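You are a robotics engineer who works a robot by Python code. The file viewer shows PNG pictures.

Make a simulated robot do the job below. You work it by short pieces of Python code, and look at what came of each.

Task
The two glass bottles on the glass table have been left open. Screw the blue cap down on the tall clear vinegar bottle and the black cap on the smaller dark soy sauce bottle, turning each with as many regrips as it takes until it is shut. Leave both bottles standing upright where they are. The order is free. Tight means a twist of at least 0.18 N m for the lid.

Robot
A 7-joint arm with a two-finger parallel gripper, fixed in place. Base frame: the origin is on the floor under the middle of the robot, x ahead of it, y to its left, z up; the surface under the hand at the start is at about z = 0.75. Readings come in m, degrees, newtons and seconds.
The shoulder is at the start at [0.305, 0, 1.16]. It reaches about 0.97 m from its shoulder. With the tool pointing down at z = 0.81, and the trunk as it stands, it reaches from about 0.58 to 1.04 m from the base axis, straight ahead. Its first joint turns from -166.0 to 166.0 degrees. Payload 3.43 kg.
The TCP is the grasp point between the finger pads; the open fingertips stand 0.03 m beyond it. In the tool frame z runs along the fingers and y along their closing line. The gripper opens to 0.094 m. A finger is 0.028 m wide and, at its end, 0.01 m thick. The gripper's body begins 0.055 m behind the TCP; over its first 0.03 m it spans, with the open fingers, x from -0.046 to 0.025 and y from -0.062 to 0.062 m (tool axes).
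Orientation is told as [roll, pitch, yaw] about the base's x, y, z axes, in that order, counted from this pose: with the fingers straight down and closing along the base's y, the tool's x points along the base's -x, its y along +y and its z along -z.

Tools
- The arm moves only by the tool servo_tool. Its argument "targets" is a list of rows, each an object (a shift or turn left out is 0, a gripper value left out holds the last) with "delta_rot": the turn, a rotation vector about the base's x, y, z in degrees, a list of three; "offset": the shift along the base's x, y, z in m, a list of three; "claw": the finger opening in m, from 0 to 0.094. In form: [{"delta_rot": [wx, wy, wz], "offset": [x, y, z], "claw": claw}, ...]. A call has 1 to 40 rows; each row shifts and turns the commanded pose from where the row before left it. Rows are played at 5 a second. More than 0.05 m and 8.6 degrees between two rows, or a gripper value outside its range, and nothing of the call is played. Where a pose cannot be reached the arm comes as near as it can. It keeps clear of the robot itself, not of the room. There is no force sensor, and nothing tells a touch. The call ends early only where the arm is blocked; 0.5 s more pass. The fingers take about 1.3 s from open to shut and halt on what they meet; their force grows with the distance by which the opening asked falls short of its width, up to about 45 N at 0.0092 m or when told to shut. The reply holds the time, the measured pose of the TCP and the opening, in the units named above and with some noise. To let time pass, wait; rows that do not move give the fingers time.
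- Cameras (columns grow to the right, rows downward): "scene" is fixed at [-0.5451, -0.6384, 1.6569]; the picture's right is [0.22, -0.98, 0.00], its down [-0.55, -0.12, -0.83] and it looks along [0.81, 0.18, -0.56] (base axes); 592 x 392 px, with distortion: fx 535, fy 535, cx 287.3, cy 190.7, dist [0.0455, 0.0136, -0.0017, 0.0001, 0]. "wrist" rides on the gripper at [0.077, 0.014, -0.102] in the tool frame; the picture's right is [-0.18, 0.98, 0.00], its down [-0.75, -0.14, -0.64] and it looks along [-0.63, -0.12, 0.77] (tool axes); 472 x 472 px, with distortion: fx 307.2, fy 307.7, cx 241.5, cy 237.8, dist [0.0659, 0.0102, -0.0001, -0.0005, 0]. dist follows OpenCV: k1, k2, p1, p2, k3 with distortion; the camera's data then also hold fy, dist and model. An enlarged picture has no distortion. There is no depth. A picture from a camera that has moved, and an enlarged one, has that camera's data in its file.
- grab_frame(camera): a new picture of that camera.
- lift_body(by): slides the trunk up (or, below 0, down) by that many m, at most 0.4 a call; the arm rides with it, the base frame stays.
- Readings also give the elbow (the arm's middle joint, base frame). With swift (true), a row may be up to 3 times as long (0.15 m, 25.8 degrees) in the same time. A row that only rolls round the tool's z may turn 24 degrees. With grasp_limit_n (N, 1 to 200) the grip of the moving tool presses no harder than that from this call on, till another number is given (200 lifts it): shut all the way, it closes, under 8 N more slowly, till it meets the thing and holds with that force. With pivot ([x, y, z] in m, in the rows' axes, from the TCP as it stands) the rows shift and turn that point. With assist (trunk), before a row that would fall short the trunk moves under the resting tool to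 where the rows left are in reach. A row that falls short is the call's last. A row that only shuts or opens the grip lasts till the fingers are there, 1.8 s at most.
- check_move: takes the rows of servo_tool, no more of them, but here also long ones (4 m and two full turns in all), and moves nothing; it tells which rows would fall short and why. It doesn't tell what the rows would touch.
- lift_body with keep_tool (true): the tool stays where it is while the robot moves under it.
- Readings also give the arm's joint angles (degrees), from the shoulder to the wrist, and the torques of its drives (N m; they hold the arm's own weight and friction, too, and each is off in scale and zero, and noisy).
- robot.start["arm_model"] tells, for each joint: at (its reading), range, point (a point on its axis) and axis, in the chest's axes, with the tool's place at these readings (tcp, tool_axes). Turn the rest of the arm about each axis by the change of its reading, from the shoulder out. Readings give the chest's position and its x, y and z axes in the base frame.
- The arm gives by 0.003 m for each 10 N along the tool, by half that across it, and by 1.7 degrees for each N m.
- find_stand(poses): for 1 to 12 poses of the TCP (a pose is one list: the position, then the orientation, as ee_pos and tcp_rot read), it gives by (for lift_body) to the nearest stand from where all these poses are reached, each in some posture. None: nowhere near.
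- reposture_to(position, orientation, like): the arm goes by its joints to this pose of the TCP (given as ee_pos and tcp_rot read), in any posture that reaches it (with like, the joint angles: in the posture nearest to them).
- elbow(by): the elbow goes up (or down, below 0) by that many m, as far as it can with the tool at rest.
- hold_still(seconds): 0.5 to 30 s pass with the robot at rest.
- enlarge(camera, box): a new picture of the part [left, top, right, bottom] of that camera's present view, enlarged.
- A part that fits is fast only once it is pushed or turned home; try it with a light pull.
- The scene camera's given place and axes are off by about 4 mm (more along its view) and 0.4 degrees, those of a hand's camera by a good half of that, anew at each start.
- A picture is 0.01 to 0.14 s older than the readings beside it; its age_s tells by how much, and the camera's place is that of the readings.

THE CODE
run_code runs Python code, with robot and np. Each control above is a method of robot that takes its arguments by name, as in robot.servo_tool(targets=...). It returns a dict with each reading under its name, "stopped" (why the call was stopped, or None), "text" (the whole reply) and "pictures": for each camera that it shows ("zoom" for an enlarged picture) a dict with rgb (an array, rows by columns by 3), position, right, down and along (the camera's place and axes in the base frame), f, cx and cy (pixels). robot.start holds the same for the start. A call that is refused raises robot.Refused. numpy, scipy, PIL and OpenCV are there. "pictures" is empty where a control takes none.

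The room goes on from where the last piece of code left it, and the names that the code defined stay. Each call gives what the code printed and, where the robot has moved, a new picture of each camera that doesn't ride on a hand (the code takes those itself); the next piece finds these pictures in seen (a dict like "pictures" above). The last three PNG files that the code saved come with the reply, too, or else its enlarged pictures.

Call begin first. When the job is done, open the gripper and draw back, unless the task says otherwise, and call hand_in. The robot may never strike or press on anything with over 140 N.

Request:
begin()

```text
The code runs in /workdir/runs/start0.
t: 0.0
ee_pos: [0.4529, -0.3637, 1.1202]
tcp_rot: [0.0, 0.1, 0.1]
opening: 0.0937
joint angles: [10.9, 97.9, 67.7, 124.4, -109.6, -103.5, -139.2]
joint torques: [-0.11, 18.36, -7.72, -1.73, -0.21, -0.17, 0.05]
elbow: [0.6877, -0.1102, 1.2309]
trunk travel left (down, up): [-0.275, 0.215]
chest position: [0.3066, -0.0012, 1.1585]
chest axes: [[1.0, 0.0, -0.0015], [0.0, 1.0, 0.0004], [0.0015, -0.0004, 1.0]]
at 0 s; pictures: scene
```

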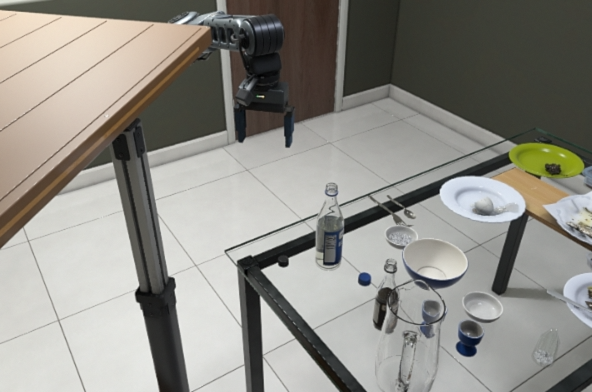

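```python
import json
from PIL import Image
for k,v in robot.start.items():
    if k not in ('pictures',): print(k, v)
sc=robot.start['pictures']['scene']
print({k:v for k,v in sc.items() if k!='rgb'})
r=robot.enlarge(camera='scene',box=[250,160,470,380]); print(r['text'])
Image.fromarray(r['pictures']['zoom']['rgb']).save('z.png')
w=robot.grab_frame(camera='wrist'); print(w['text']); print({k:v for k,v in w['pictures']['wrist'].items() if k!='rgb'})
Image.fromarray(w['pictures']['wrist']['rgb']).resize((944,944),Image.LANCZOS).save('w.png')
Image.fromarray(sc['rgb']).resize((1184,784),Image.LANCZOS).save('s.png')
```

```text
stopped None
text t: 0.0
ee_pos: [0.4529, -0.3637, 1.1202]
tcp_rot: [0.0, 0.1, 0.1]
opening: 0.0937
joint angles: [10.9, 97.9, 67.7, 124.4, -109.6, -103.5, -139.2]
joint torques: [-0.11, 18.36, -7.72, -1.73, -0.21, -0.17, 0.05]
elbow: [0.6877, -0.1102, 1.2309]
trunk travel left (down, up): [-0.275, 0.215]
chest position: [0.3066, -0.0012, 1.1585]
chest axes: [[1.0, 0.0, -0.0015], [0.0, 1.0, 0.0004], [0.0015, -0.0004, 1.0]]
t 0.0
ee_pos [0.4529, -0.3637, 1.1202]
tcp_rot [0.0, 0.1, 0.1]
opening 0.0937
joint angles [10.9, 97.9, 67.7, 124.4, -109.6, -103.5, -139.2]
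joint torques [-0.11, 18.36, -7.72, -1.73, -0.21, -0.17, 0.05]
elbow [0.6877, -0.1102, 1.2309]
trunk travel left (down, up) [-0.275, 0.215]
chest position [0.3066, -0.0012, 1.1585]
chest axes [[1.0, 0.0, -0.0015], [0.0, 1.0, 0.0004], [0.0015, -0.0004, 1.0]]
arm_model {'at': [10.9, 97.93, 67.65, 124.43, -109.62, -103.47, -139.23], 'range': [[-164.0, 164.0], [-84.0, 124.0], [-147.0, 147.0], [2.0, 147.0], [-164.0, 164.0], [-115.0, 115.0], [-172.0, 172.0]], 'point': [[-0.0018, 0.0005, 0.1013], [-0.0017, 0.0004, 0.0013], [0.1158, -0.0222, 0.0181], [0.3811, -0.1101, 0.0722], [0.3232, -0.2085, 0.1115], [0.1442, -0.3627, 0.1678], [0.1443, -0.3627, 0.0978]], 'axis': [[0.0015, -0.0004, -1.0], [-0.1892, -0.9819, 0.0001], [0.9724, -0.1873, 0.1394], [0.0547, -0.3979, -0.9158], [-0.737, -0.6349, 0.2318], [-0.653, 0.7574, -0.0013], [0.0017, -0.0002, -1.0]], 'slides': [False, False, False, False, False, False, False], 'tcp': [0.1445, -0.3628, -0.0372], 'tool_axes': [[-1.0, 0.0, -0.0017], [0.0, 1.0, -0.0002], [0.0017, -0.0002, -1.0]]}
{'position': array([-0.5451, -0.6384,  1.6569]), 'right': array([ 0.2175, -0.976 ,  0.    ]), 'down': array([-0.5451, -0.1215, -0.8295]), 'along': array([ 0.8096,  0.1805, -0.5585]), 'f': 535.0, 'cx': 287.3, 'cy': 190.7, 'fy': 535.0, 'dist': array([ 0.0455,  0.0136, -0.0017,  0.0001,  0.    ]), 'model': 'radial', 'age_s': 0.097}
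1.79 times; it has an f, cx and cy of its own
taken
{'position': array([ 0.3759, -0.349 ,  1.2212]), 'right': array([ 1.854e-01,  9.826e-01, -9.000e-04]), 'down': array([ 0.7542, -0.1417,  0.6412]), 'along': array([ 0.63  , -0.1196, -0.7673]), 'f': 307.2, 'cx': 241.5, 'cy': 237.8, 'fy': 307.7, 'dist': array([ 0.0659,  0.0102, -0.0001, -0.0005,  0.    ]), 'model': 'radial', 'age_s': 0.023}
at 0 s; pictures: z.png, w.png, s.png
```

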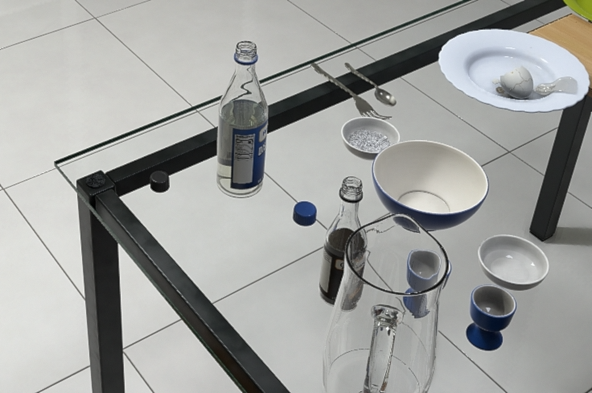

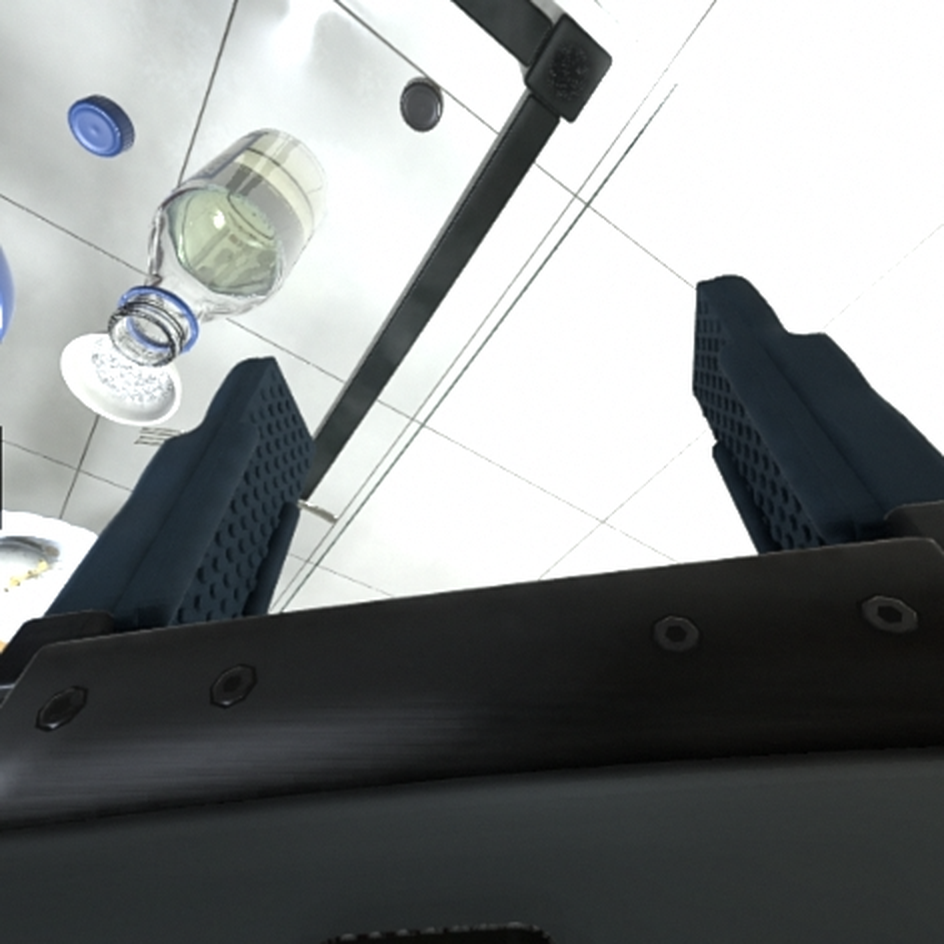

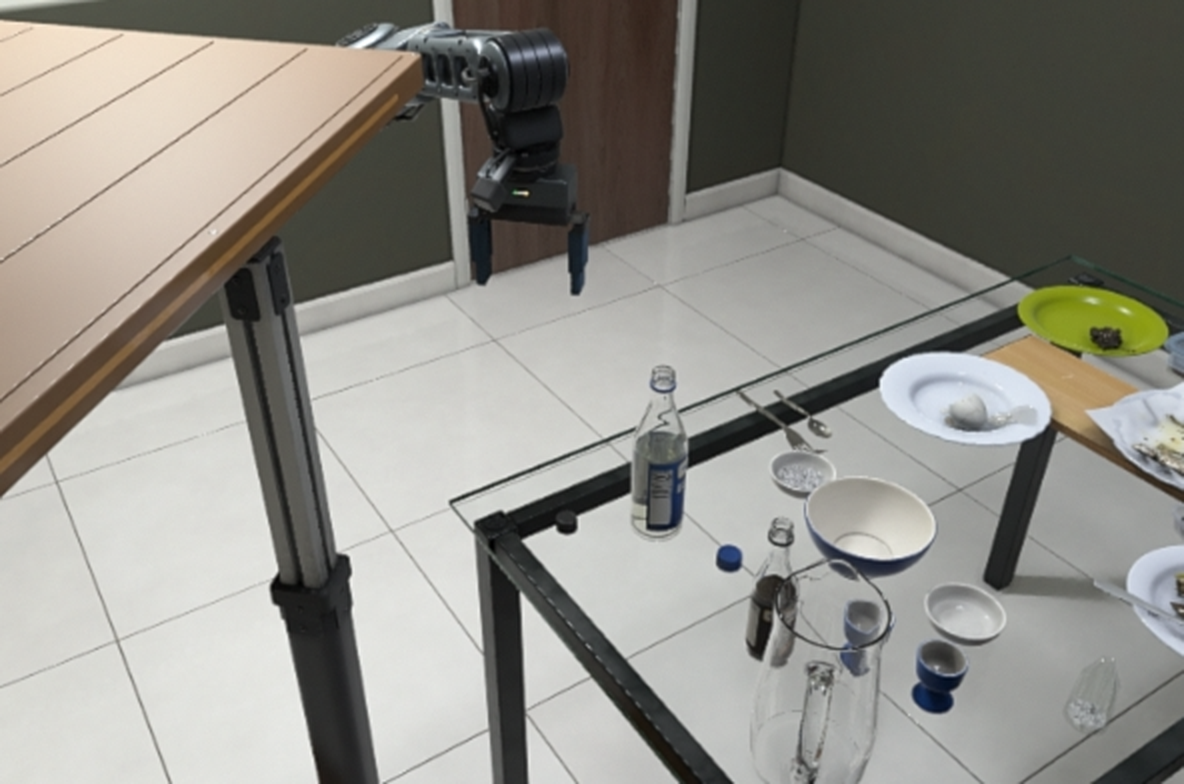

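```python
import cv2, time
from scipy.spatial.transform import Rotation as Rot
np.set_printoptions(precision=4,suppress=True)
def ray(c,u,v):
    fy=c.get('fy',c['f'])
    K=np.array([[c['f'],0,c['cx']],[0,fy,c['cy']],[0,0,1]])
    d=np.array(c.get('dist',np.zeros(5)),float)
    p=cv2.undistortPoints(np.array([[[u,v]]],float),K,d)[0,0]
    r=p[0]*np.array(c['right'])+p[1]*np.array(c['down'])+np.array(c['along'])
    return np.array(c['position']),r/np.linalg.norm(r)
def onz(c,u,v,z):
    o,r=ray(c,u,v); return o+r*(z-o[2])/r[2]
def proj(c,P):
    P=np.atleast_2d(P)-np.array(c['position'])
    X=np.stack([P@np.array(c['right']),P@np.array(c['down']),P@np.array(c['along'])],1)
    fy=c.get('fy',c['f'])
    K=np.array([[c['f'],0,c['cx']],[0,fy,c['cy']],[0,0,1]])
    d=np.array(c.get('dist',np.zeros(5)),float)
    return cv2.projectPoints(X.astype(float),np.zeros(3),np.zeros(3),K,d)[0][:,0]
def tri(obs):
    A=np.zeros((3,3));b=np.zeros(3);rs=[]
    for c,u,v in obs:
        o,r=ray(c,u,v);M=np.eye(3)-np.outer(r,r);A+=M;b+=M@o;rs.append((o,M))
    p=np.linalg.solve(A,b)
    return p,[float(np.linalg.norm(M@(p-o))) for o,M in rs]
w0=w['pictures']['wrist']
print('black',tri([(sc,283,259.5),(w0,211,53)]))
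print('blue',tri([(sc,364.5,276.5),(w0,49,64)]))
print('vin top',tri([(sc,331.5,185.5),(w0,72,167)]))
print('vin base',onz(sc,328.5,260,.75))
print('soy base',onz(sc,384,322,.75))
for z in (.88,.9,.92,.94):print('soy top',onz(sc,390.5,262,z))
for z in (.95,1.0,1.05):print('jug top',onz(sc,416,302,z))
for nm,b in dict(a=[300,170,370,280],b=[350,245,430,345]).items():
    r=robot.enlarge(camera='scene',box=b); print(r['text'],r['pictures']['zoom']['rgb'].shape)
    Image.fromarray(r['pictures']['zoom']['rgb']).save(nm+'.png')
```

```text
black (array([ 0.445 , -0.4041,  0.763 ]), [0.00249497122372157, 0.0024949712237214666])
blue (array([ 0.4234, -0.61  ,  0.7659]), [0.0028070028935659954, 0.0028070028935663046])
vin top (array([ 0.4722, -0.5133,  0.9823]), [0.0023832735196875716, 0.0023832735196874593])
vin base [ 0.4842 -0.5163  0.75  ]
soy base [ 0.3069 -0.6682  0.75  ]
soy top [ 0.3596 -0.6657  0.88  ]
soy top [ 0.3363 -0.665   0.9   ]
soy top [ 0.313  -0.6643  0.92  ]
soy top [ 0.2897 -0.6636  0.94  ]
jug top [ 0.1794 -0.7144  0.95  ]
jug top [ 0.1281 -0.709   1.    ]
jug top [ 0.0769 -0.7036  1.05  ]
3.57 times; it has an f, cx and cy of its own (393, 592, 3)
3.94 times; it has an f, cx and cy of its own (393, 592, 3)
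at 0 s; pictures: a.png, b.png
```

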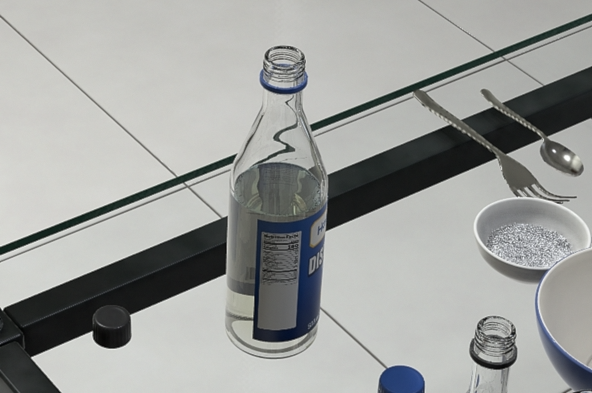

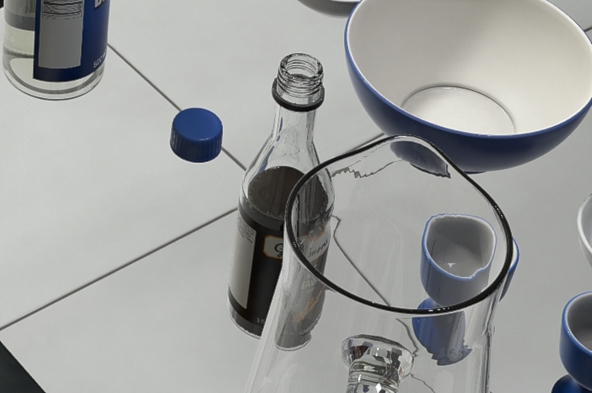

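```python
R0=np.diag([-1.,1,-1])
def Rof(rpy): return Rot.from_euler('xyz',rpy,degrees=True).as_matrix()@R0
def rpyof(R): return Rot.from_matrix(R@R0.T).as_euler('xyz',degrees=True)
S={'p':np.array([0.4529,-0.3637,1.1202]),'R':Rof([0,0,0]),'last':None}
def show(r):
    print('t',r['t'],'pos',r['ee_pos'],'rot',r['tcp_rot'],'open',r['opening'],'stop',r['stopped'])
    print('  q',r['joint angles'],'tau',r['joint torques'],'elbow',r['elbow'])
def rows_to(p,R,step=0.03,astep=6,claw=None,n=None):
    dp=np.array(p)-S['p']; rv=Rot.from_matrix(R@S['R'].T).as_rotvec(degrees=True)
    if n is None: n=max(1,int(np.ceil(max(np.linalg.norm(dp)/step,np.linalg.norm(rv)/astep))))
    rows=[{'offset':(dp/n).tolist(),'delta_rot':(rv/n).tolist()} for i in range(n)]
    if claw is not None:
        for x in rows:x['claw']=claw
    return rows
def play(rows,quiet=False,**kw):
    for i in range(0,len(rows),40):
        ch=rows[i:i+40]
        r=robot.servo_tool(targets=ch,**kw)
        for x in ch:
            S['p']=S['p']+np.array(x.get('offset',[0,0,0]))
            S['R']=Rot.from_rotvec(x.get('delta_rot',[0,0,0]),degrees=True).as_matrix()@S['R']
        S['last']=r
        if r['stopped']:
            print('STOPPED',r['text']); S['p']=np.array(r['ee_pos']); S['R']=Rof(r['tcp_rot']); raise RuntimeError('stopped')
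    if not quiet: show(r)
    return r
def go(p=None,rpy=None,step=0.03,astep=6,claw=None,quiet=False,**kw):
    p=S['p'] if p is None else p
    R=S['R'] if rpy is None else Rof(rpy)
    return play(rows_to(p,R,step,astep,claw),quiet=quiet,**kw)
def chk(p,rpy):
    print(robot.check_move(targets=rows_to(p,Rof(rpy)))['text'])
V={}
def snap(name,scale=2,save=True):
    c=robot.grab_frame(camera='wrist')['pictures']['wrist']; V[name]=c
    if save: Image.fromarray(c['rgb']).resize((472*scale,472*scale),Image.LANCZOS).save(name+'.png')
    return c
def zoom(name,cam,box,save=True):
    c=robot.enlarge(camera=cam,box=[int(round(b)) for b in box])['pictures']['zoom']; V[name]=c
    if save: Image.fromarray(c['rgb']).save(name+'.png')
    return c
V['w0']=w0
chk([0.42,-0.55,1.14],[0,0,0])
r=go([0.42,-0.55,1.14],[0,0,0]); print(r['text'])
snap('w1')
chk([0.27,-0.62,1.14],[0,0,0])
```

```text
every row is in reach
t 2.5 pos [0.4185, -0.5493, 1.1404] rot [0.1, 0.1, 0.1] open 0.0937 stop None
  q [34.7, 103.8, 77.6, 90.6, -104.3, -101.9, -128.4] tau [0.28, 22.4, -8.45, -0.92, -0.23, -0.36, 0.0] elbow [0.6035, -0.2528, 1.2632]
t: 2.5
ee_pos: [0.4185, -0.5493, 1.1404]
tcp_rot: [0.1, 0.1, 0.1]
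opening: 0.0937
joint angles: [34.7, 103.8, 77.6, 90.6, -104.3, -101.9, -128.4]
joint torques: [0.28, 22.4, -8.45, -0.92, -0.23, -0.36, 0.0]
elbow: [0.6035, -0.2528, 1.2632]
joints allow a turn about the tool's z of: [300.0, -40.0]
trunk travel left (down, up): [-0.275, 0.215]
chest position: [0.3068, -0.0009, 1.1579]
chest axes: [[1.0, -0.0001, -0.0013], [0.0001, 1.0, 0.0008], [0.0013, -0.0008, 1.0]]
every row is in reach
at 3 s; pictures: scene, w1.png
```

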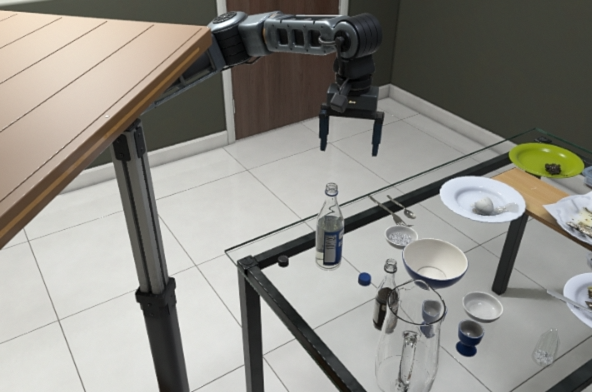

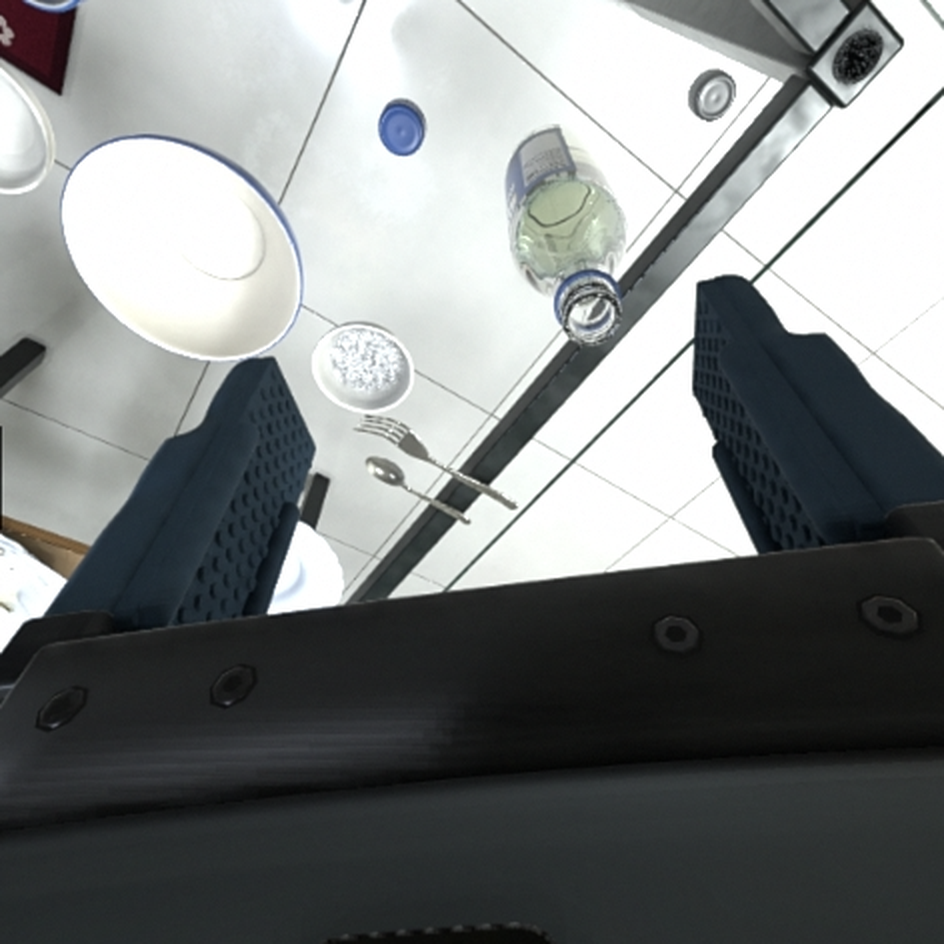

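```python
def zat(name,P,half=40,cam='wrist',ref=None):
    c=ref if ref is not None else (robot.grab_frame(camera=cam)['pictures'][cam])
    u,v=proj(c,P)[0]
    H,W=c['rgb'].shape[:2]
    hx=half*W/H
    u=np.clip(u,hx,W-hx); v=np.clip(v,half,H-half)
    return zoom(name,cam,[u-hx,v-half,u+hx,v+half],save=False)
def sheet(names,fn,scale=1):
    ims=[V[n]['rgb'] for n in names]
    h=max(i.shape[0] for i in ims)
    im=np.concatenate([np.pad(i,((0,h-i.shape[0]),(0,0),(0,0))) for i in ims],1)
    im=Image.fromarray(im)
    if scale!=1: im=im.resize((int(im.width*scale),int(im.height*scale)),Image.LANCZOS)
    im.save(fn)
zat('v1',[0.4722,-0.5133,0.9823]);zat('b1',[0.4234,-0.61,0.7659]);zat('k1',[0.445,-0.4041,0.763])
sheet(['v1','b1','k1'],'z1.png')
r=go([0.25,-0.62,1.14],[0,0,0]); snap('w2')
zat('v2',[0.4722,-0.5133,0.9823]);zat('b2',[0.4234,-0.61,0.7659]);zat('s2',[0.31,-0.665,0.925])
sheet(['v2','b2','s2'],'z2.png')
```

```text
t 4.4 pos [0.2476, -0.6187, 1.1404] rot [0.3, 0.1, 0.1] open 0.0937 stop None
  q [58.6, 104.8, 81.9, 75.8, -102.7, -101.3, -136.7] tau [-0.49, 24.66, -8.02, -0.82, -0.05, -0.18, 0.04] elbow [0.4731, -0.349, 1.269]
at 4 s; pictures: scene, z1.png, w2.png, z2.png
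```

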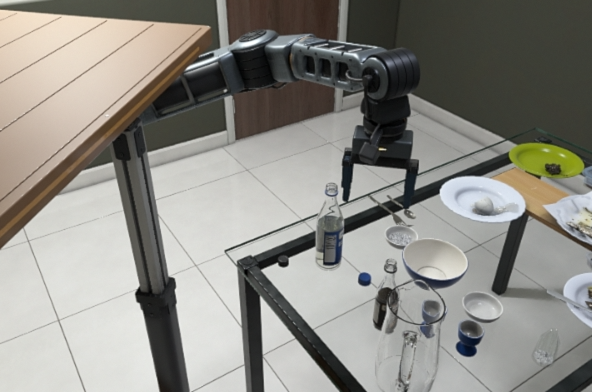

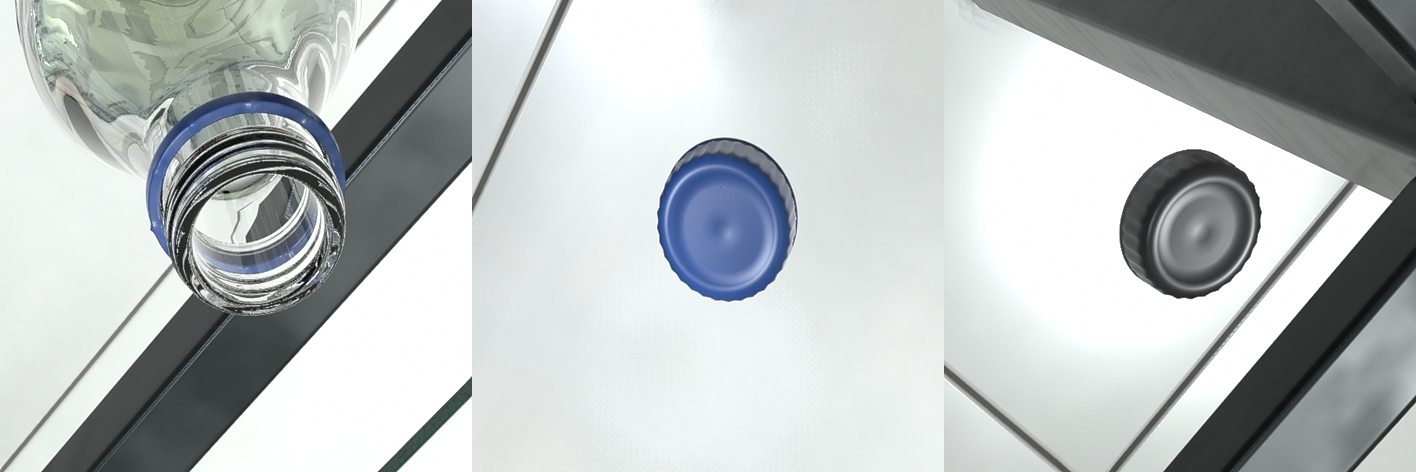

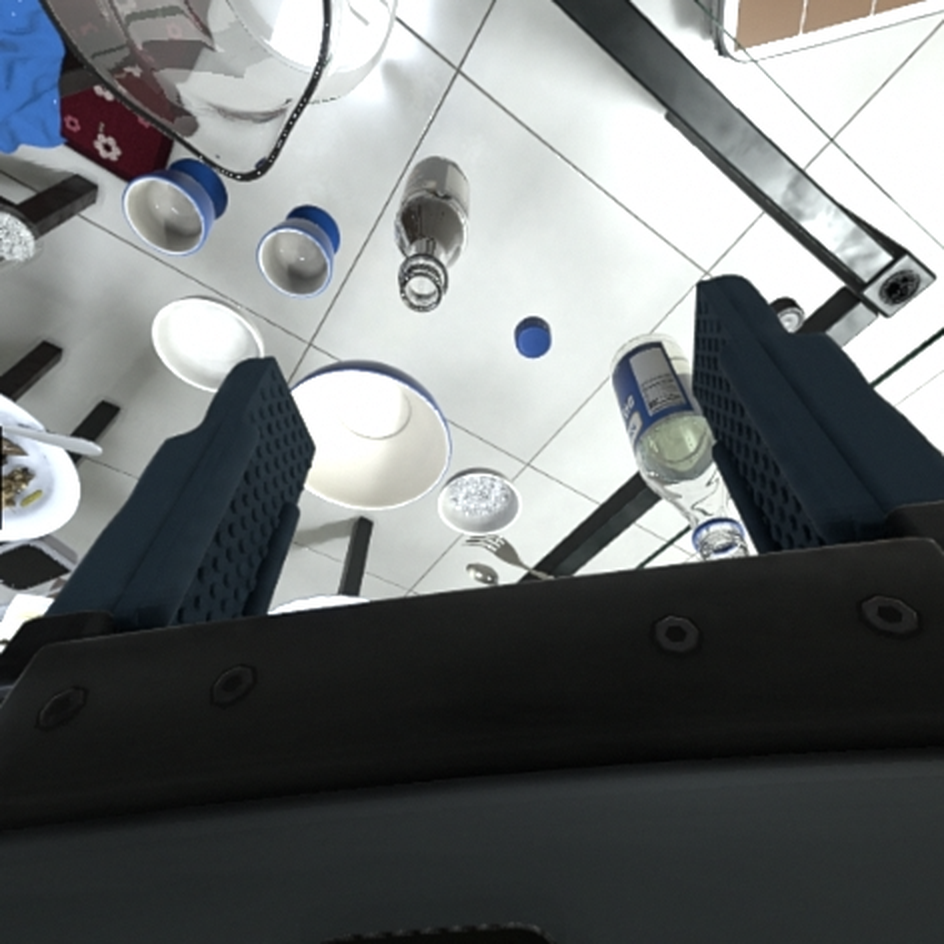

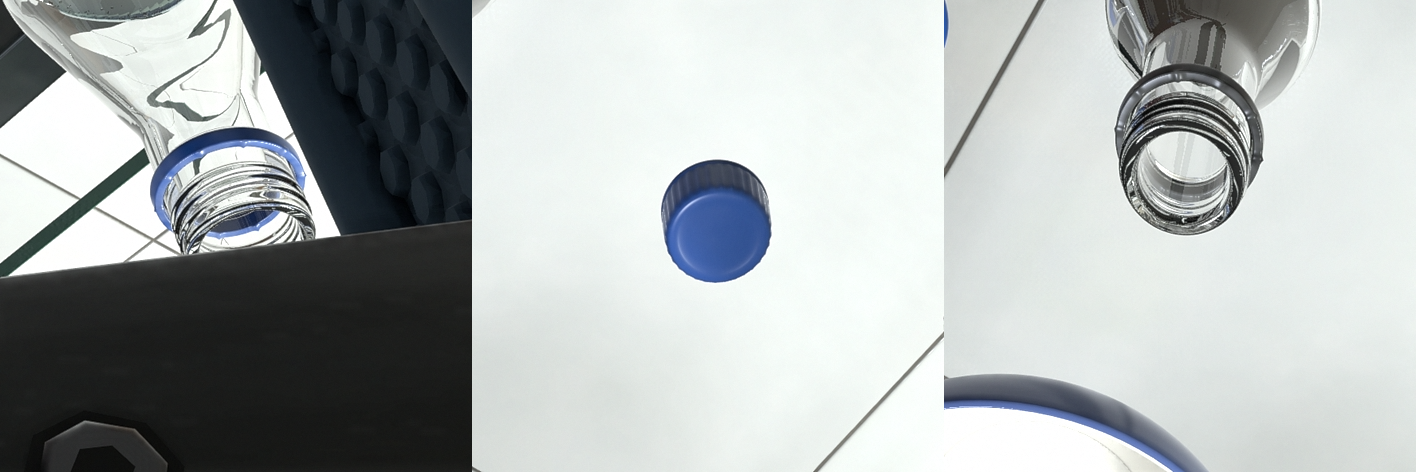

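```python
print('jug spout',tri([(V['w2'],122,89),(V['b'] if 'b' in V else sc,417.5,280)]))
print('soy',tri([(V['s2'],1180-944,180),(sc,390.5,262)]))
print('blue',tri([(V['b1'],723-472,233),(V['b2'],718-472,237)]))
PT={'v':np.array([0.4722,-0.5133,0.9823]),'s':np.array([0.312,-0.668,0.925]),'b':np.array([0.4234,-0.61,0.7659]),'k':np.array([0.445,-0.4041,0.763])}
def views(i,keys):
    c=snap('w%s'%i,save=False); out=[]
    for k in keys:
        u,v=proj(c,PT[k])[0]
        if 15<u<457 and 15<v<290:
            zat(k+str(i),PT[k],ref=c); out.append(k+str(i))
    print(out); 
    if out: sheet(out,'z%s.png'%i)
    return out
r=go([0.36,-0.62,1.11],[0,0,-90],astep=8); views(3,'vsbk')
r=go([0.36,-0.60,1.11],[0,0,-180],astep=8); views(4,'vsbk')
sheet(['w3','w4'],'ww.png',1.5)
```

```text
jug spout (array([ 0.2245, -0.7146,  0.9621]), [4.231305328150753e-05, 4.231305328156457e-05])
soy (array([ 0.2969, -0.6624,  0.9332]), [0.0014990250724088545, 0.0014990250724089488])
blue (array([ 0.4245, -0.6071,  0.7655]), [0.00016553456718279268, 0.00016553456718275888])
t 7.3 pos [0.3588, -0.6194, 1.1099] rot [-0.2, 0.2, -89.8] open 0.0937 stop None
  q [48.2, 99.2, 78.5, 78.1, -96.9, -103.0, -38.1] tau [-0.23, 24.27, -7.91, 0.52, 0.02, -0.17, 0.02] elbow [0.5392, -0.3192, 1.2338]
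['s3', 'b3']
t 10.0 pos [0.359, -0.5995, 1.1107] rot [0.0, 0.0, 179.7] open 0.0937 stop None
  q [45.2, 100.8, 80.0, 83.4, -99.7, -101.0, 49.8] tau [0.68, 23.22, -8.64, -1.2, -0.24, -0.27, 0.02] elbow [0.5558, -0.3063, 1.2438]
['s4']
at 10 s; pictures: scene, z3.png, z4.png, ww.png
```

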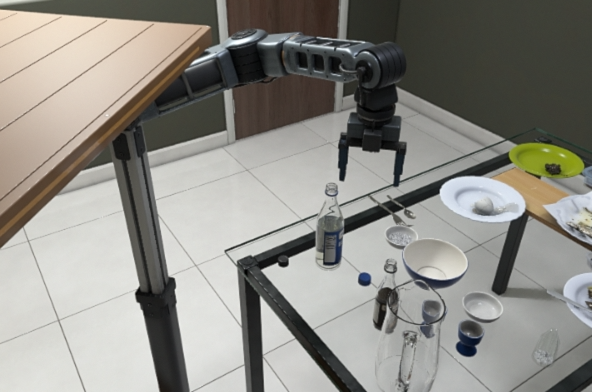

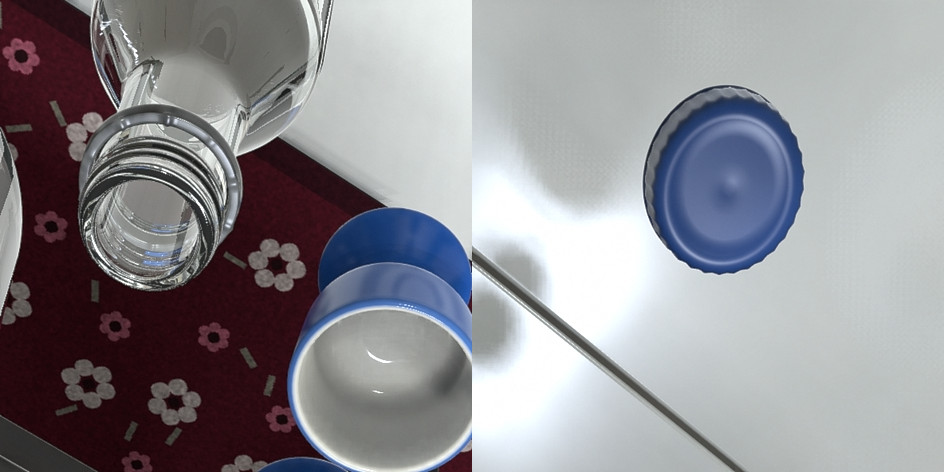

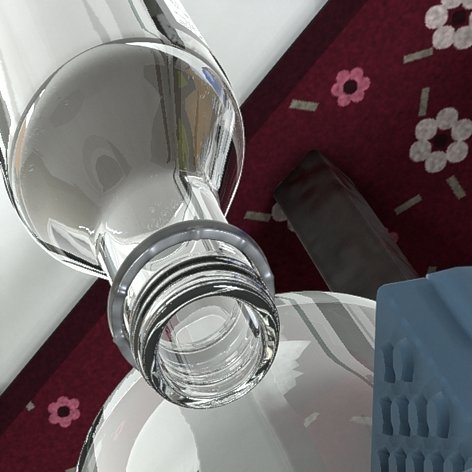

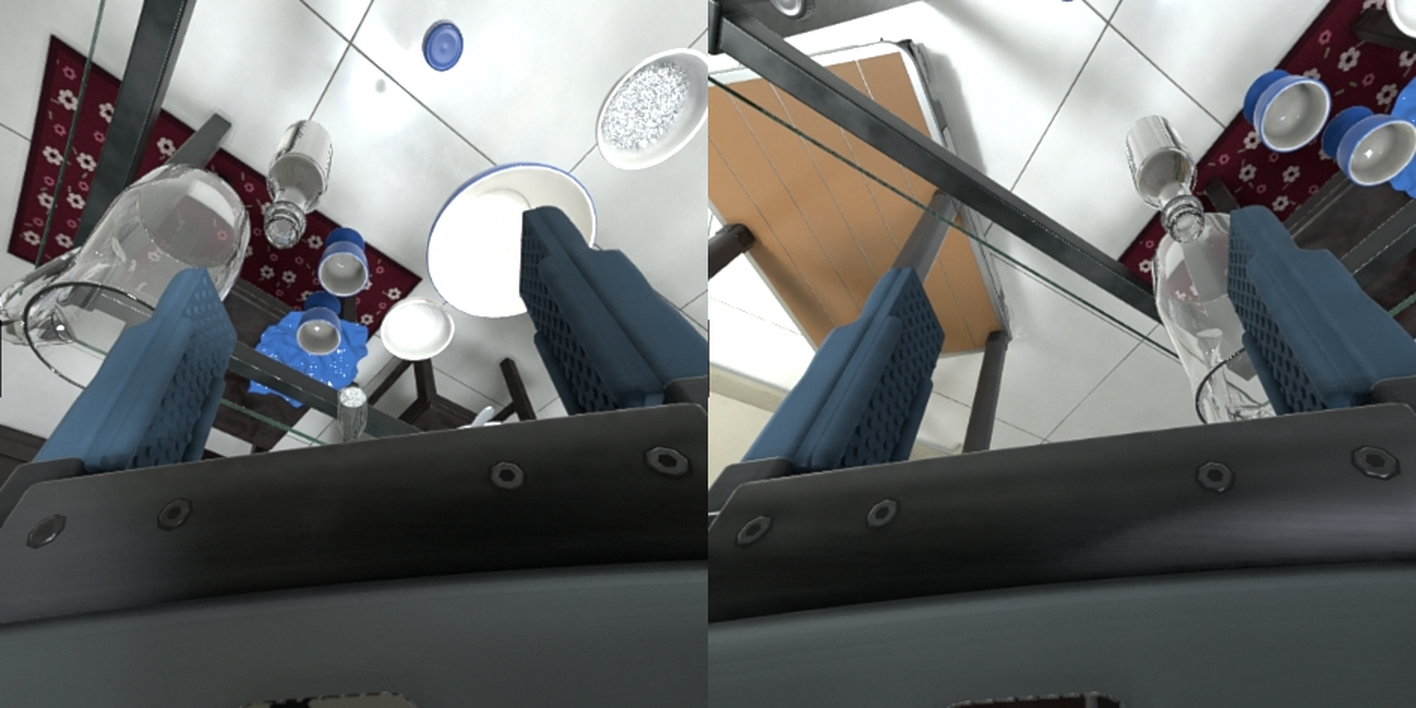

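```python
PT['s']=tri([(V['s2'],1180-944,180),(V['s3'],148,233),(V['s4'],211,349)])[0]; print(tri([(V['s2'],1180-944,180),(V['s3'],148,233),(V['s4'],211,349)]))
names=[]
i=5
for yaw in (-180,-270):
    go([0.473,-0.511,1.11] if i==5 else None,None,quiet=True)
    go([0.473,-0.511,1.07],[0,0,yaw],astep=8); robot.hold_still(seconds=0.5); names+=views(i,'vbk'); i+=1
for yaw in (-180,-90,0):
    go([0.473,-0.511,1.07],[0,0,yaw],astep=8,quiet=True)
    if yaw!=-180:
        robot.hold_still(seconds=0.5); names+=views(i,'vbk'); i+=1
print(names)
sheet([n for n in names if n[0]=='v'],'zv.png')
o=[n for n in names if n[0]!='v']
sheet(o[:3],'zo.png')
if o[3:]: sheet(o[3:],'zo2.png')
```

```text
(array([ 0.2978, -0.6619,  0.9315]), [0.0007691993329371736, 0.0013113671633736123, 0.0009678698793913849])
t 12.1 pos [0.4714, -0.5089, 1.0705] rot [0.0, 0.0, 179.9] open 0.0937 stop None
  q [24.6, 99.2, 81.9, 100.6, -100.6, -96.2, 53.6] tau [1.17, 20.84, -8.53, -0.13, -0.1, -0.23, 0.06] elbow [0.6468, -0.2017, 1.2342]
['v5', 'b5', 'k5']
t 15.7 pos [0.4721, -0.5108, 1.0711] rot [0.0, 0.2, 89.9] open 0.0937 stop None
  q [25.4, 95.8, 77.7, 100.2, -97.8, -100.8, 143.1] tau [0.19, 21.42, -9.75, -0.16, -0.09, -0.14, 0.01] elbow [0.6499, -0.206, 1.2069]
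['v6', 'k6']
['v7', 'b7']
['v8', 'b8']
['v5', 'b5', 'k5', 'v6', 'k6', 'v7', 'b7', 'v8', 'b8']
at 26 s; pictures: scene, zv.png, zo.png, zo2.png
```

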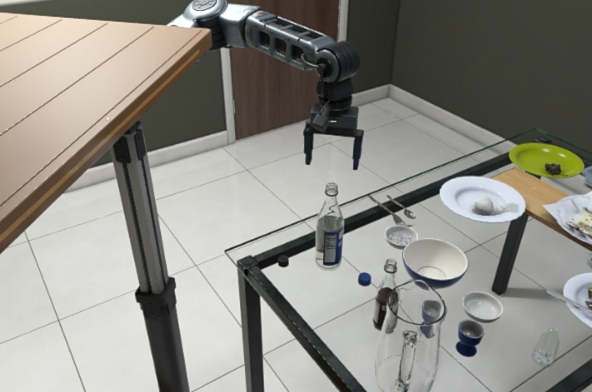

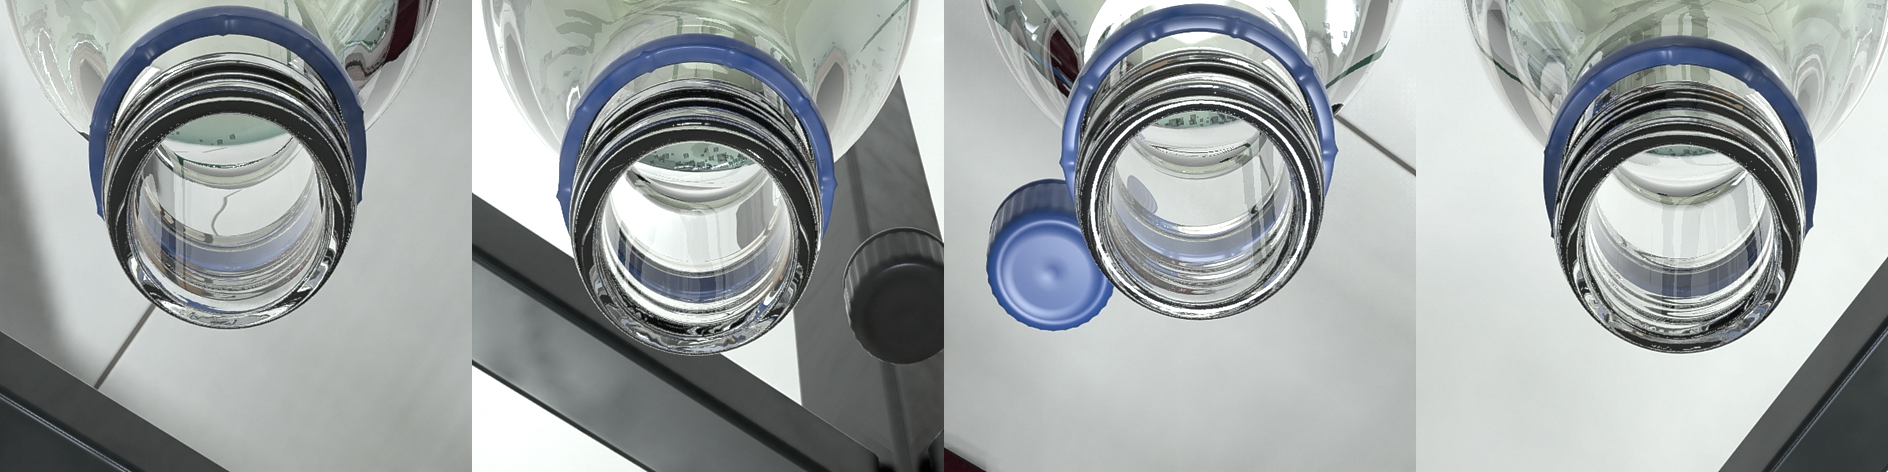

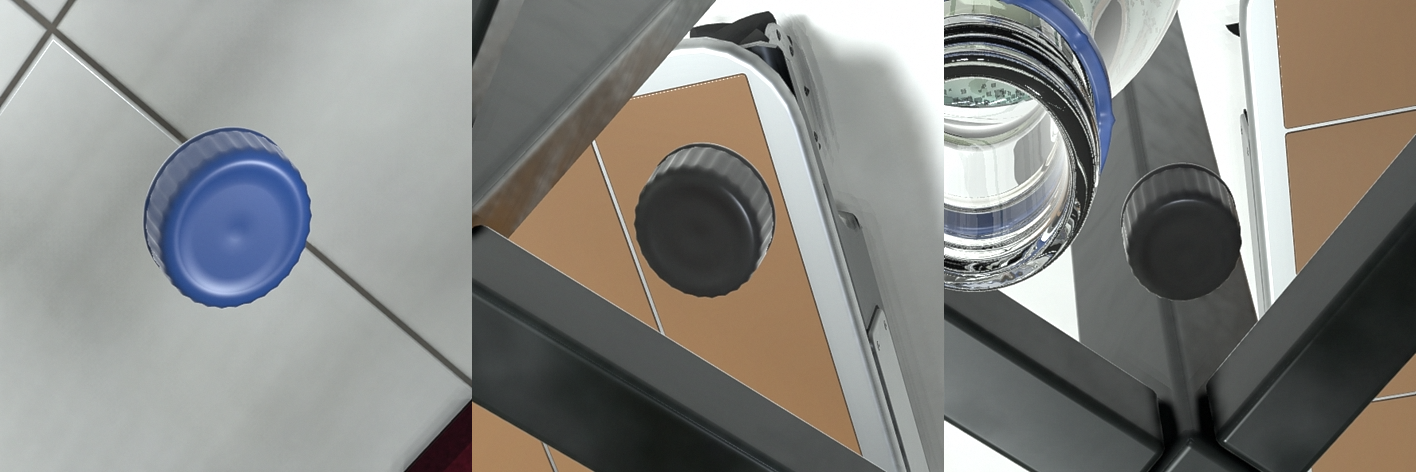

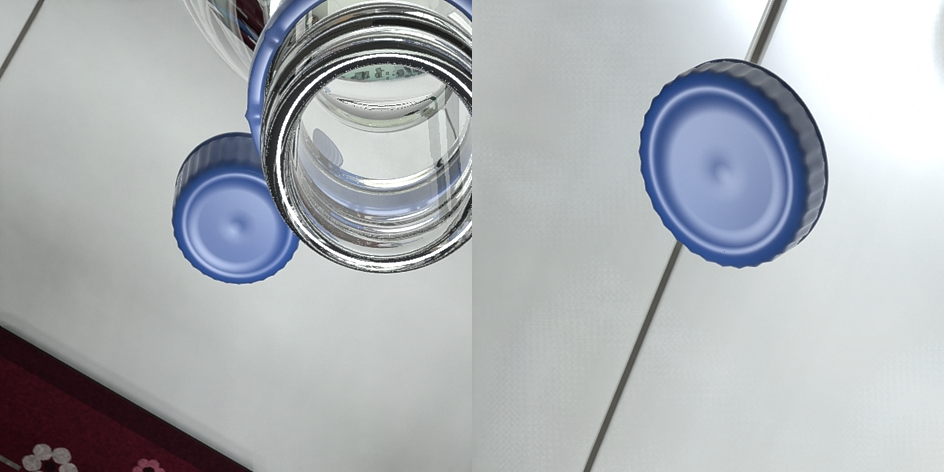

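```python
go([0.298,-0.662,1.07],None,quiet=True)
names=[]
for yaw in (0,-90,-180,-270):
    go([0.298,-0.662,1.04],[0,0,yaw],astep=8); robot.hold_still(seconds=0.5); names+=views(i,'sb'); i+=1
sheet([n for n in names if n[0]=='s'],'zv.png')
o=[n for n in names if n[0]!='s']
if o: sheet(o[:3],'zo.png')
sheet(['w9','w10','w11','w12'],'ww.png')
```

```text
t 28.4 pos [0.2982, -0.6616, 1.0395] rot [0.1, 0.0, -0.1] open 0.0937 stop None
  q [57.7, 103.9, 97.3, 70.6, -105.5, -88.0, -127.2] tau [0.34, 25.7, -7.97, -2.14, -0.08, -0.24, 0.12] elbow [0.4804, -0.3538, 1.2504]
['s9', 'b9']
t 31.6 pos [0.2964, -0.6609, 1.0402] rot [0.0, 0.1, -90.3] open 0.0937 stop None
  q [57.6, 100.5, 91.9, 70.3, -100.5, -92.0, -37.5] tau [0.32, 25.55, -8.2, -1.19, -0.11, -0.3, 0.01] elbow [0.4858, -0.3551, 1.2273]
['s10']
t 35.0 pos [0.2965, -0.661, 1.0404] rot [0.0, -0.3, 179.9] open 0.0937 stop None
  q [57.5, 98.9, 88.7, 70.2, -98.1, -94.1, 52.1] tau [0.44, 25.63, -7.87, -0.95, -0.13, -0.29, 0.1] elbow [0.4877, -0.3584, 1.218]
['s11']
t 38.4 pos [0.2962, -0.6607, 1.0398] rot [0.3, -0.2, 90.0] open 0.0937 stop None
  q [57.6, 96.6, 86.0, 70.3, -95.2, -96.0, 141.5] tau [0.15, 26.24, -8.41, 0.05, -0.15, -0.28, -0.02] elbow [0.4869, -0.3567, 1.2048]
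['s12', 'b12']
at 39 s; pictures: scene, zv.png, zo.png, ww.png
```

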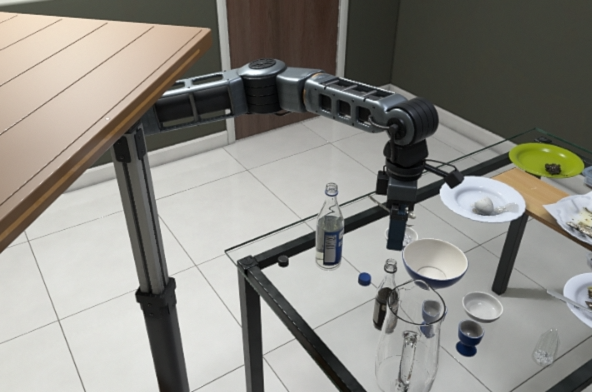

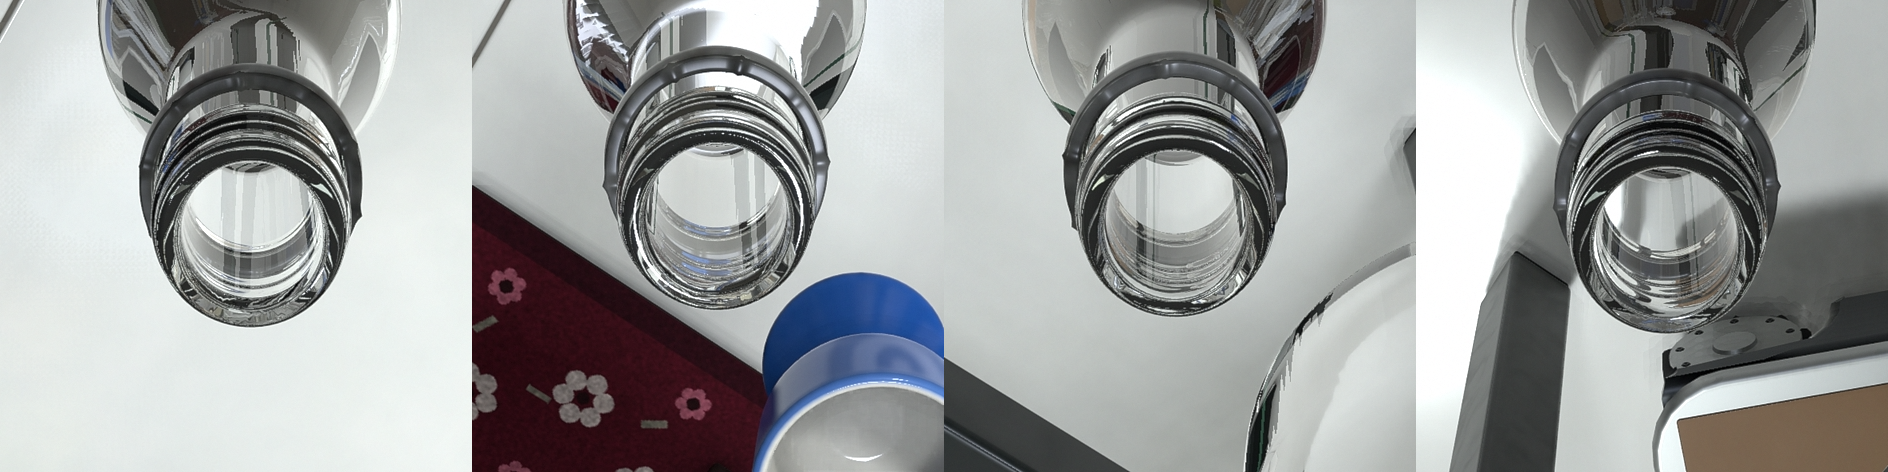

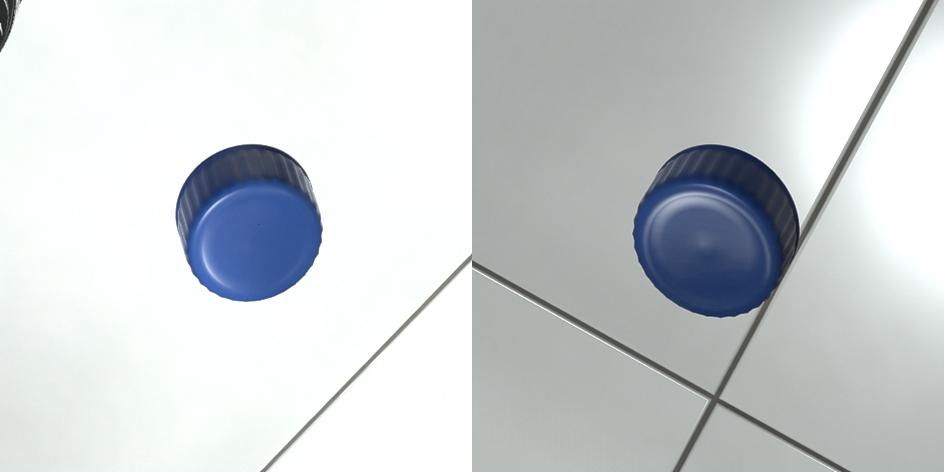

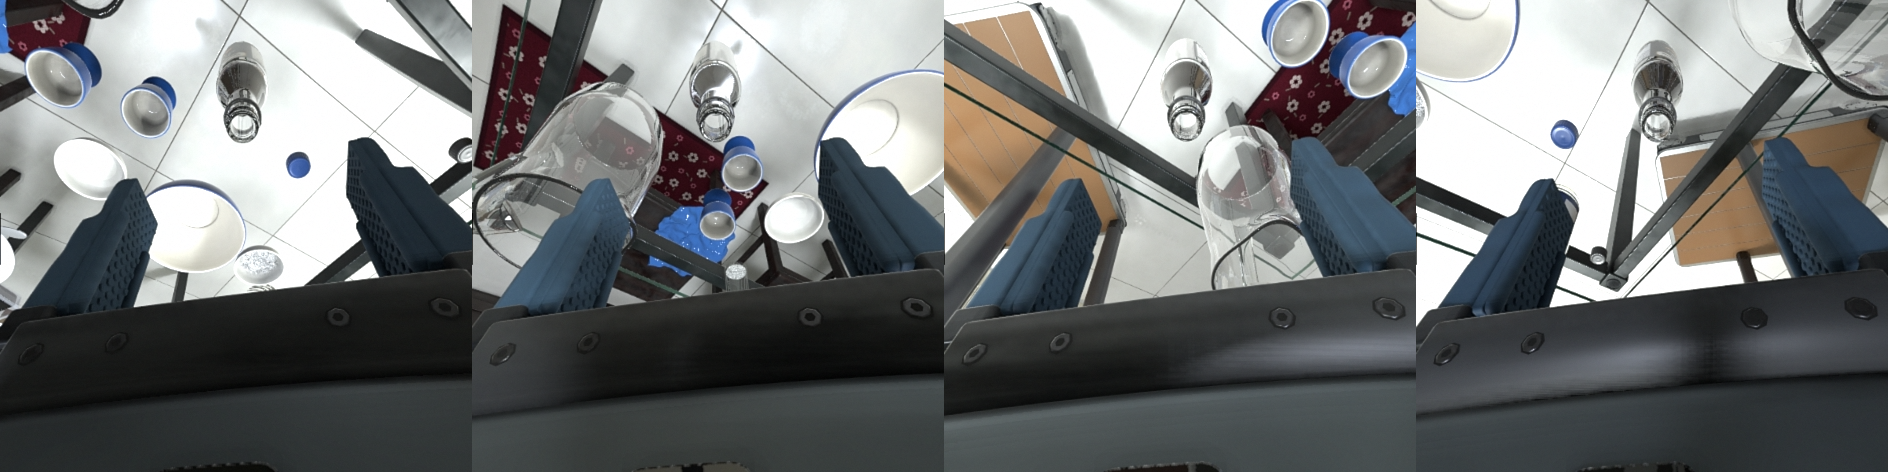

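```python
print({k:v for k,v in V['s12'].items() if k!='rgb'}); print({k:v for k,v in V['w12'].items() if k!='rgb'})
from scipy.optimize import least_squares
OBS=[('v','v1',262,237),('v','v5',230.5,213),('v','v6',222.5,240),('v','v7',259.5,204.5),('v','v8',266,238),
('s','s2',1180-944,180),('s','s3',148,233),('s','s4',211,349),('s','s9',251,237),('s','s10',716-472,218),('s','s11',1178-944,225),('s','s12',1665-1416,242),
('b','b1',723-472,233),('b','b2',718-472,236),('b','b3',729-472,188),('b','b5',237,235),('b','b7',236,228),('b','b8',720-472,172),('b','b9',255,243),('b','b12',707-472,248),
('k','k1',1207-944,232),('k','k5',698-472,234),('k','k6',1183-944,246)]
def corr(c,x):
    M=np.stack([c['right'],c['down'],c['along']],1)
    M2=M@Rot.from_rotvec(x[3:6]).as_matrix()
    d=dict(c); d['position']=np.array(c['position'])+M@x[:3]; d['right'],d['down'],d['along']=M2.T
    return d
keys='vsbk'
def res(x):
    out=[]
    for k,n,u,v in OBS:
        P=x[6+3*keys.index(k):9+3*keys.index(k)]
        c=corr(V[n],x); d=np.linalg.norm(P-c['position'])
        out+=list((proj(c,P)[0]-[u,v])/c['f']*d/np.hypot(0.0004,0.002*d))
    out+=list(x[:3]/0.0025)+list(x[3:6]/np.radians(0.25))
    return np.array(out)
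x0=np.r_[np.zeros(6),np.concatenate([PT[k] for k in keys])]
sol=least_squares(res,x0,x_scale=0.001); X=sol.x
print('t',X[:3],'r',np.degrees(X[3:6])); 
cov=np.linalg.inv(sol.jac.T@sol.jac); sd=np.sqrt(np.diag(cov)); print(sd[:3],np.degrees(sd[3:6]))
for j,k in enumerate(keys): PT[k]=X[6+3*j:9+3*j]; print(k,PT[k],sd[6+3*j:9+3*j])
for o,e in zip(OBS,res(X)[:-6].reshape(-1,2)): print(o[1],e.round(1),end='; ')
```

```text
{'position': array([ 0.283 , -0.7375,  1.1417]), 'right': array([-0.9834,  0.1815,  0.0052]), 'down': array([0.142 , 0.7512, 0.6446]), 'along': array([ 0.113 ,  0.6346, -0.7646]), 'f': 1821.7, 'cx': 250.5, 'cy': 895.4, 'age_s': 0.034}
{'position': array([ 0.283 , -0.7375,  1.1417]), 'right': array([-0.9834,  0.1815,  0.0052]), 'down': array([0.142 , 0.7512, 0.6446]), 'along': array([ 0.113 ,  0.6346, -0.7646]), 'f': 307.2, 'cx': 241.5, 'cy': 237.8, 'fy': 307.7, 'dist': array([ 0.0659,  0.0102, -0.0001, -0.0005,  0.    ]), 'model': 'radial', 'age_s': 0.034}
t [-0.0008  0.0009  0.0005] r [-0.0739 -0.0251 -0.14  ]
[0.0004 0.0017 0.002 ] [0.1233 0.0951 0.115 ]
v [ 0.4741 -0.5114  0.983 ] [0.0003 0.0003 0.0028]
s [ 0.2981 -0.6609  0.9349] [0.0002 0.0002 0.0027]
b [ 0.4244 -0.6078  0.7715] [0.0003 0.0003 0.0028]
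k [ 0.4454 -0.402   0.7687] [0.0006 0.001  0.0038]
v1 [-1.4  0.5]; v5 [-1.2 -0.7]; v6 [1.3 0.4]; v7 [0.4 0.4]; v8 [-0.2 -0.2]; s2 [1.8 0.9]; s3 [-1.  -1.5]; s4 [ 0.9 -1.2]; s9 [ 0.4 -1.1]; s10 [0.3 1.3]; s11 [0.6 1.7]; s12 [-1.5 -0.4]; b1 [-0.  -0.5]; b2 [1.  1.4]; b3 [-1.4  0.5]; b5 [-0.2 -0.3]; b7 [1.2 0.3]; b8 [ 0.3 -0.5]; b9 [ 0.3 -0.7]; b12 [-0.9 -0.2]; k1 [-0.9  0.2]; k5 [-0.6 -0.6]; k6 [1.2 0.5];
at 39 s; pictures: none, as the robot has not moved
```

```python
go([0.298,-0.662,1.09],None,quiet=True)
go([0.33,-0.60,1.09],[0,0,-180],astep=8,quiet=True)
go([0.36,-0.56,1.09],[0,0,-90],astep=8,quiet=True)
go([0.37,-0.53,1.07],[0,0,0],astep=8,quiet=True)
chk([0.38,-0.53,1.04],[0,-35,0])
go([0.38,-0.53,1.04],[0,-35,0]); robot.hold_still(seconds=0.5); n1=views(13,'vsbk')
chk([0.42,-0.55,1.10],[0,30,0])
go([0.40,-0.55,1.10],[0,0,0],quiet=True)
go([0.42,-0.55,1.10],[0,30,0]); robot.hold_still(seconds=0.5); n2=views(14,'vsbk')
sheet(['w13','w14'],'ww.png',1.5)
```

```text
every row is in reach
t 49.8 pos [0.3784, -0.5292, 1.0401] rot [-0.1, -35.2, 0.1] open 0.0937 stop None
  q [48.7, 113.9, 104.6, 103.6, -91.7, -101.0, -147.3] tau [0.68, 20.21, -7.26, -2.99, 0.14, -0.81, 0.03] elbow [0.5228, -0.3072, 1.3081]
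['v13']
every row is in reach
t 53.6 pos [0.4189, -0.5494, 1.0993] rot [-0.1, 30.1, -0.2] open 0.0937 stop None
  q [27.7, 94.4, 77.2, 88.2, -120.7, -88.3, -119.3] tau [0.04, 23.48, -9.24, 0.44, -0.65, 0.01, 0.02] elbow [0.6432, -0.2261, 1.1953]
['v14', 's14', 'b14', 'k14']
at 54 s; pictures: scene, z13.png, z14.png, ww.png
```

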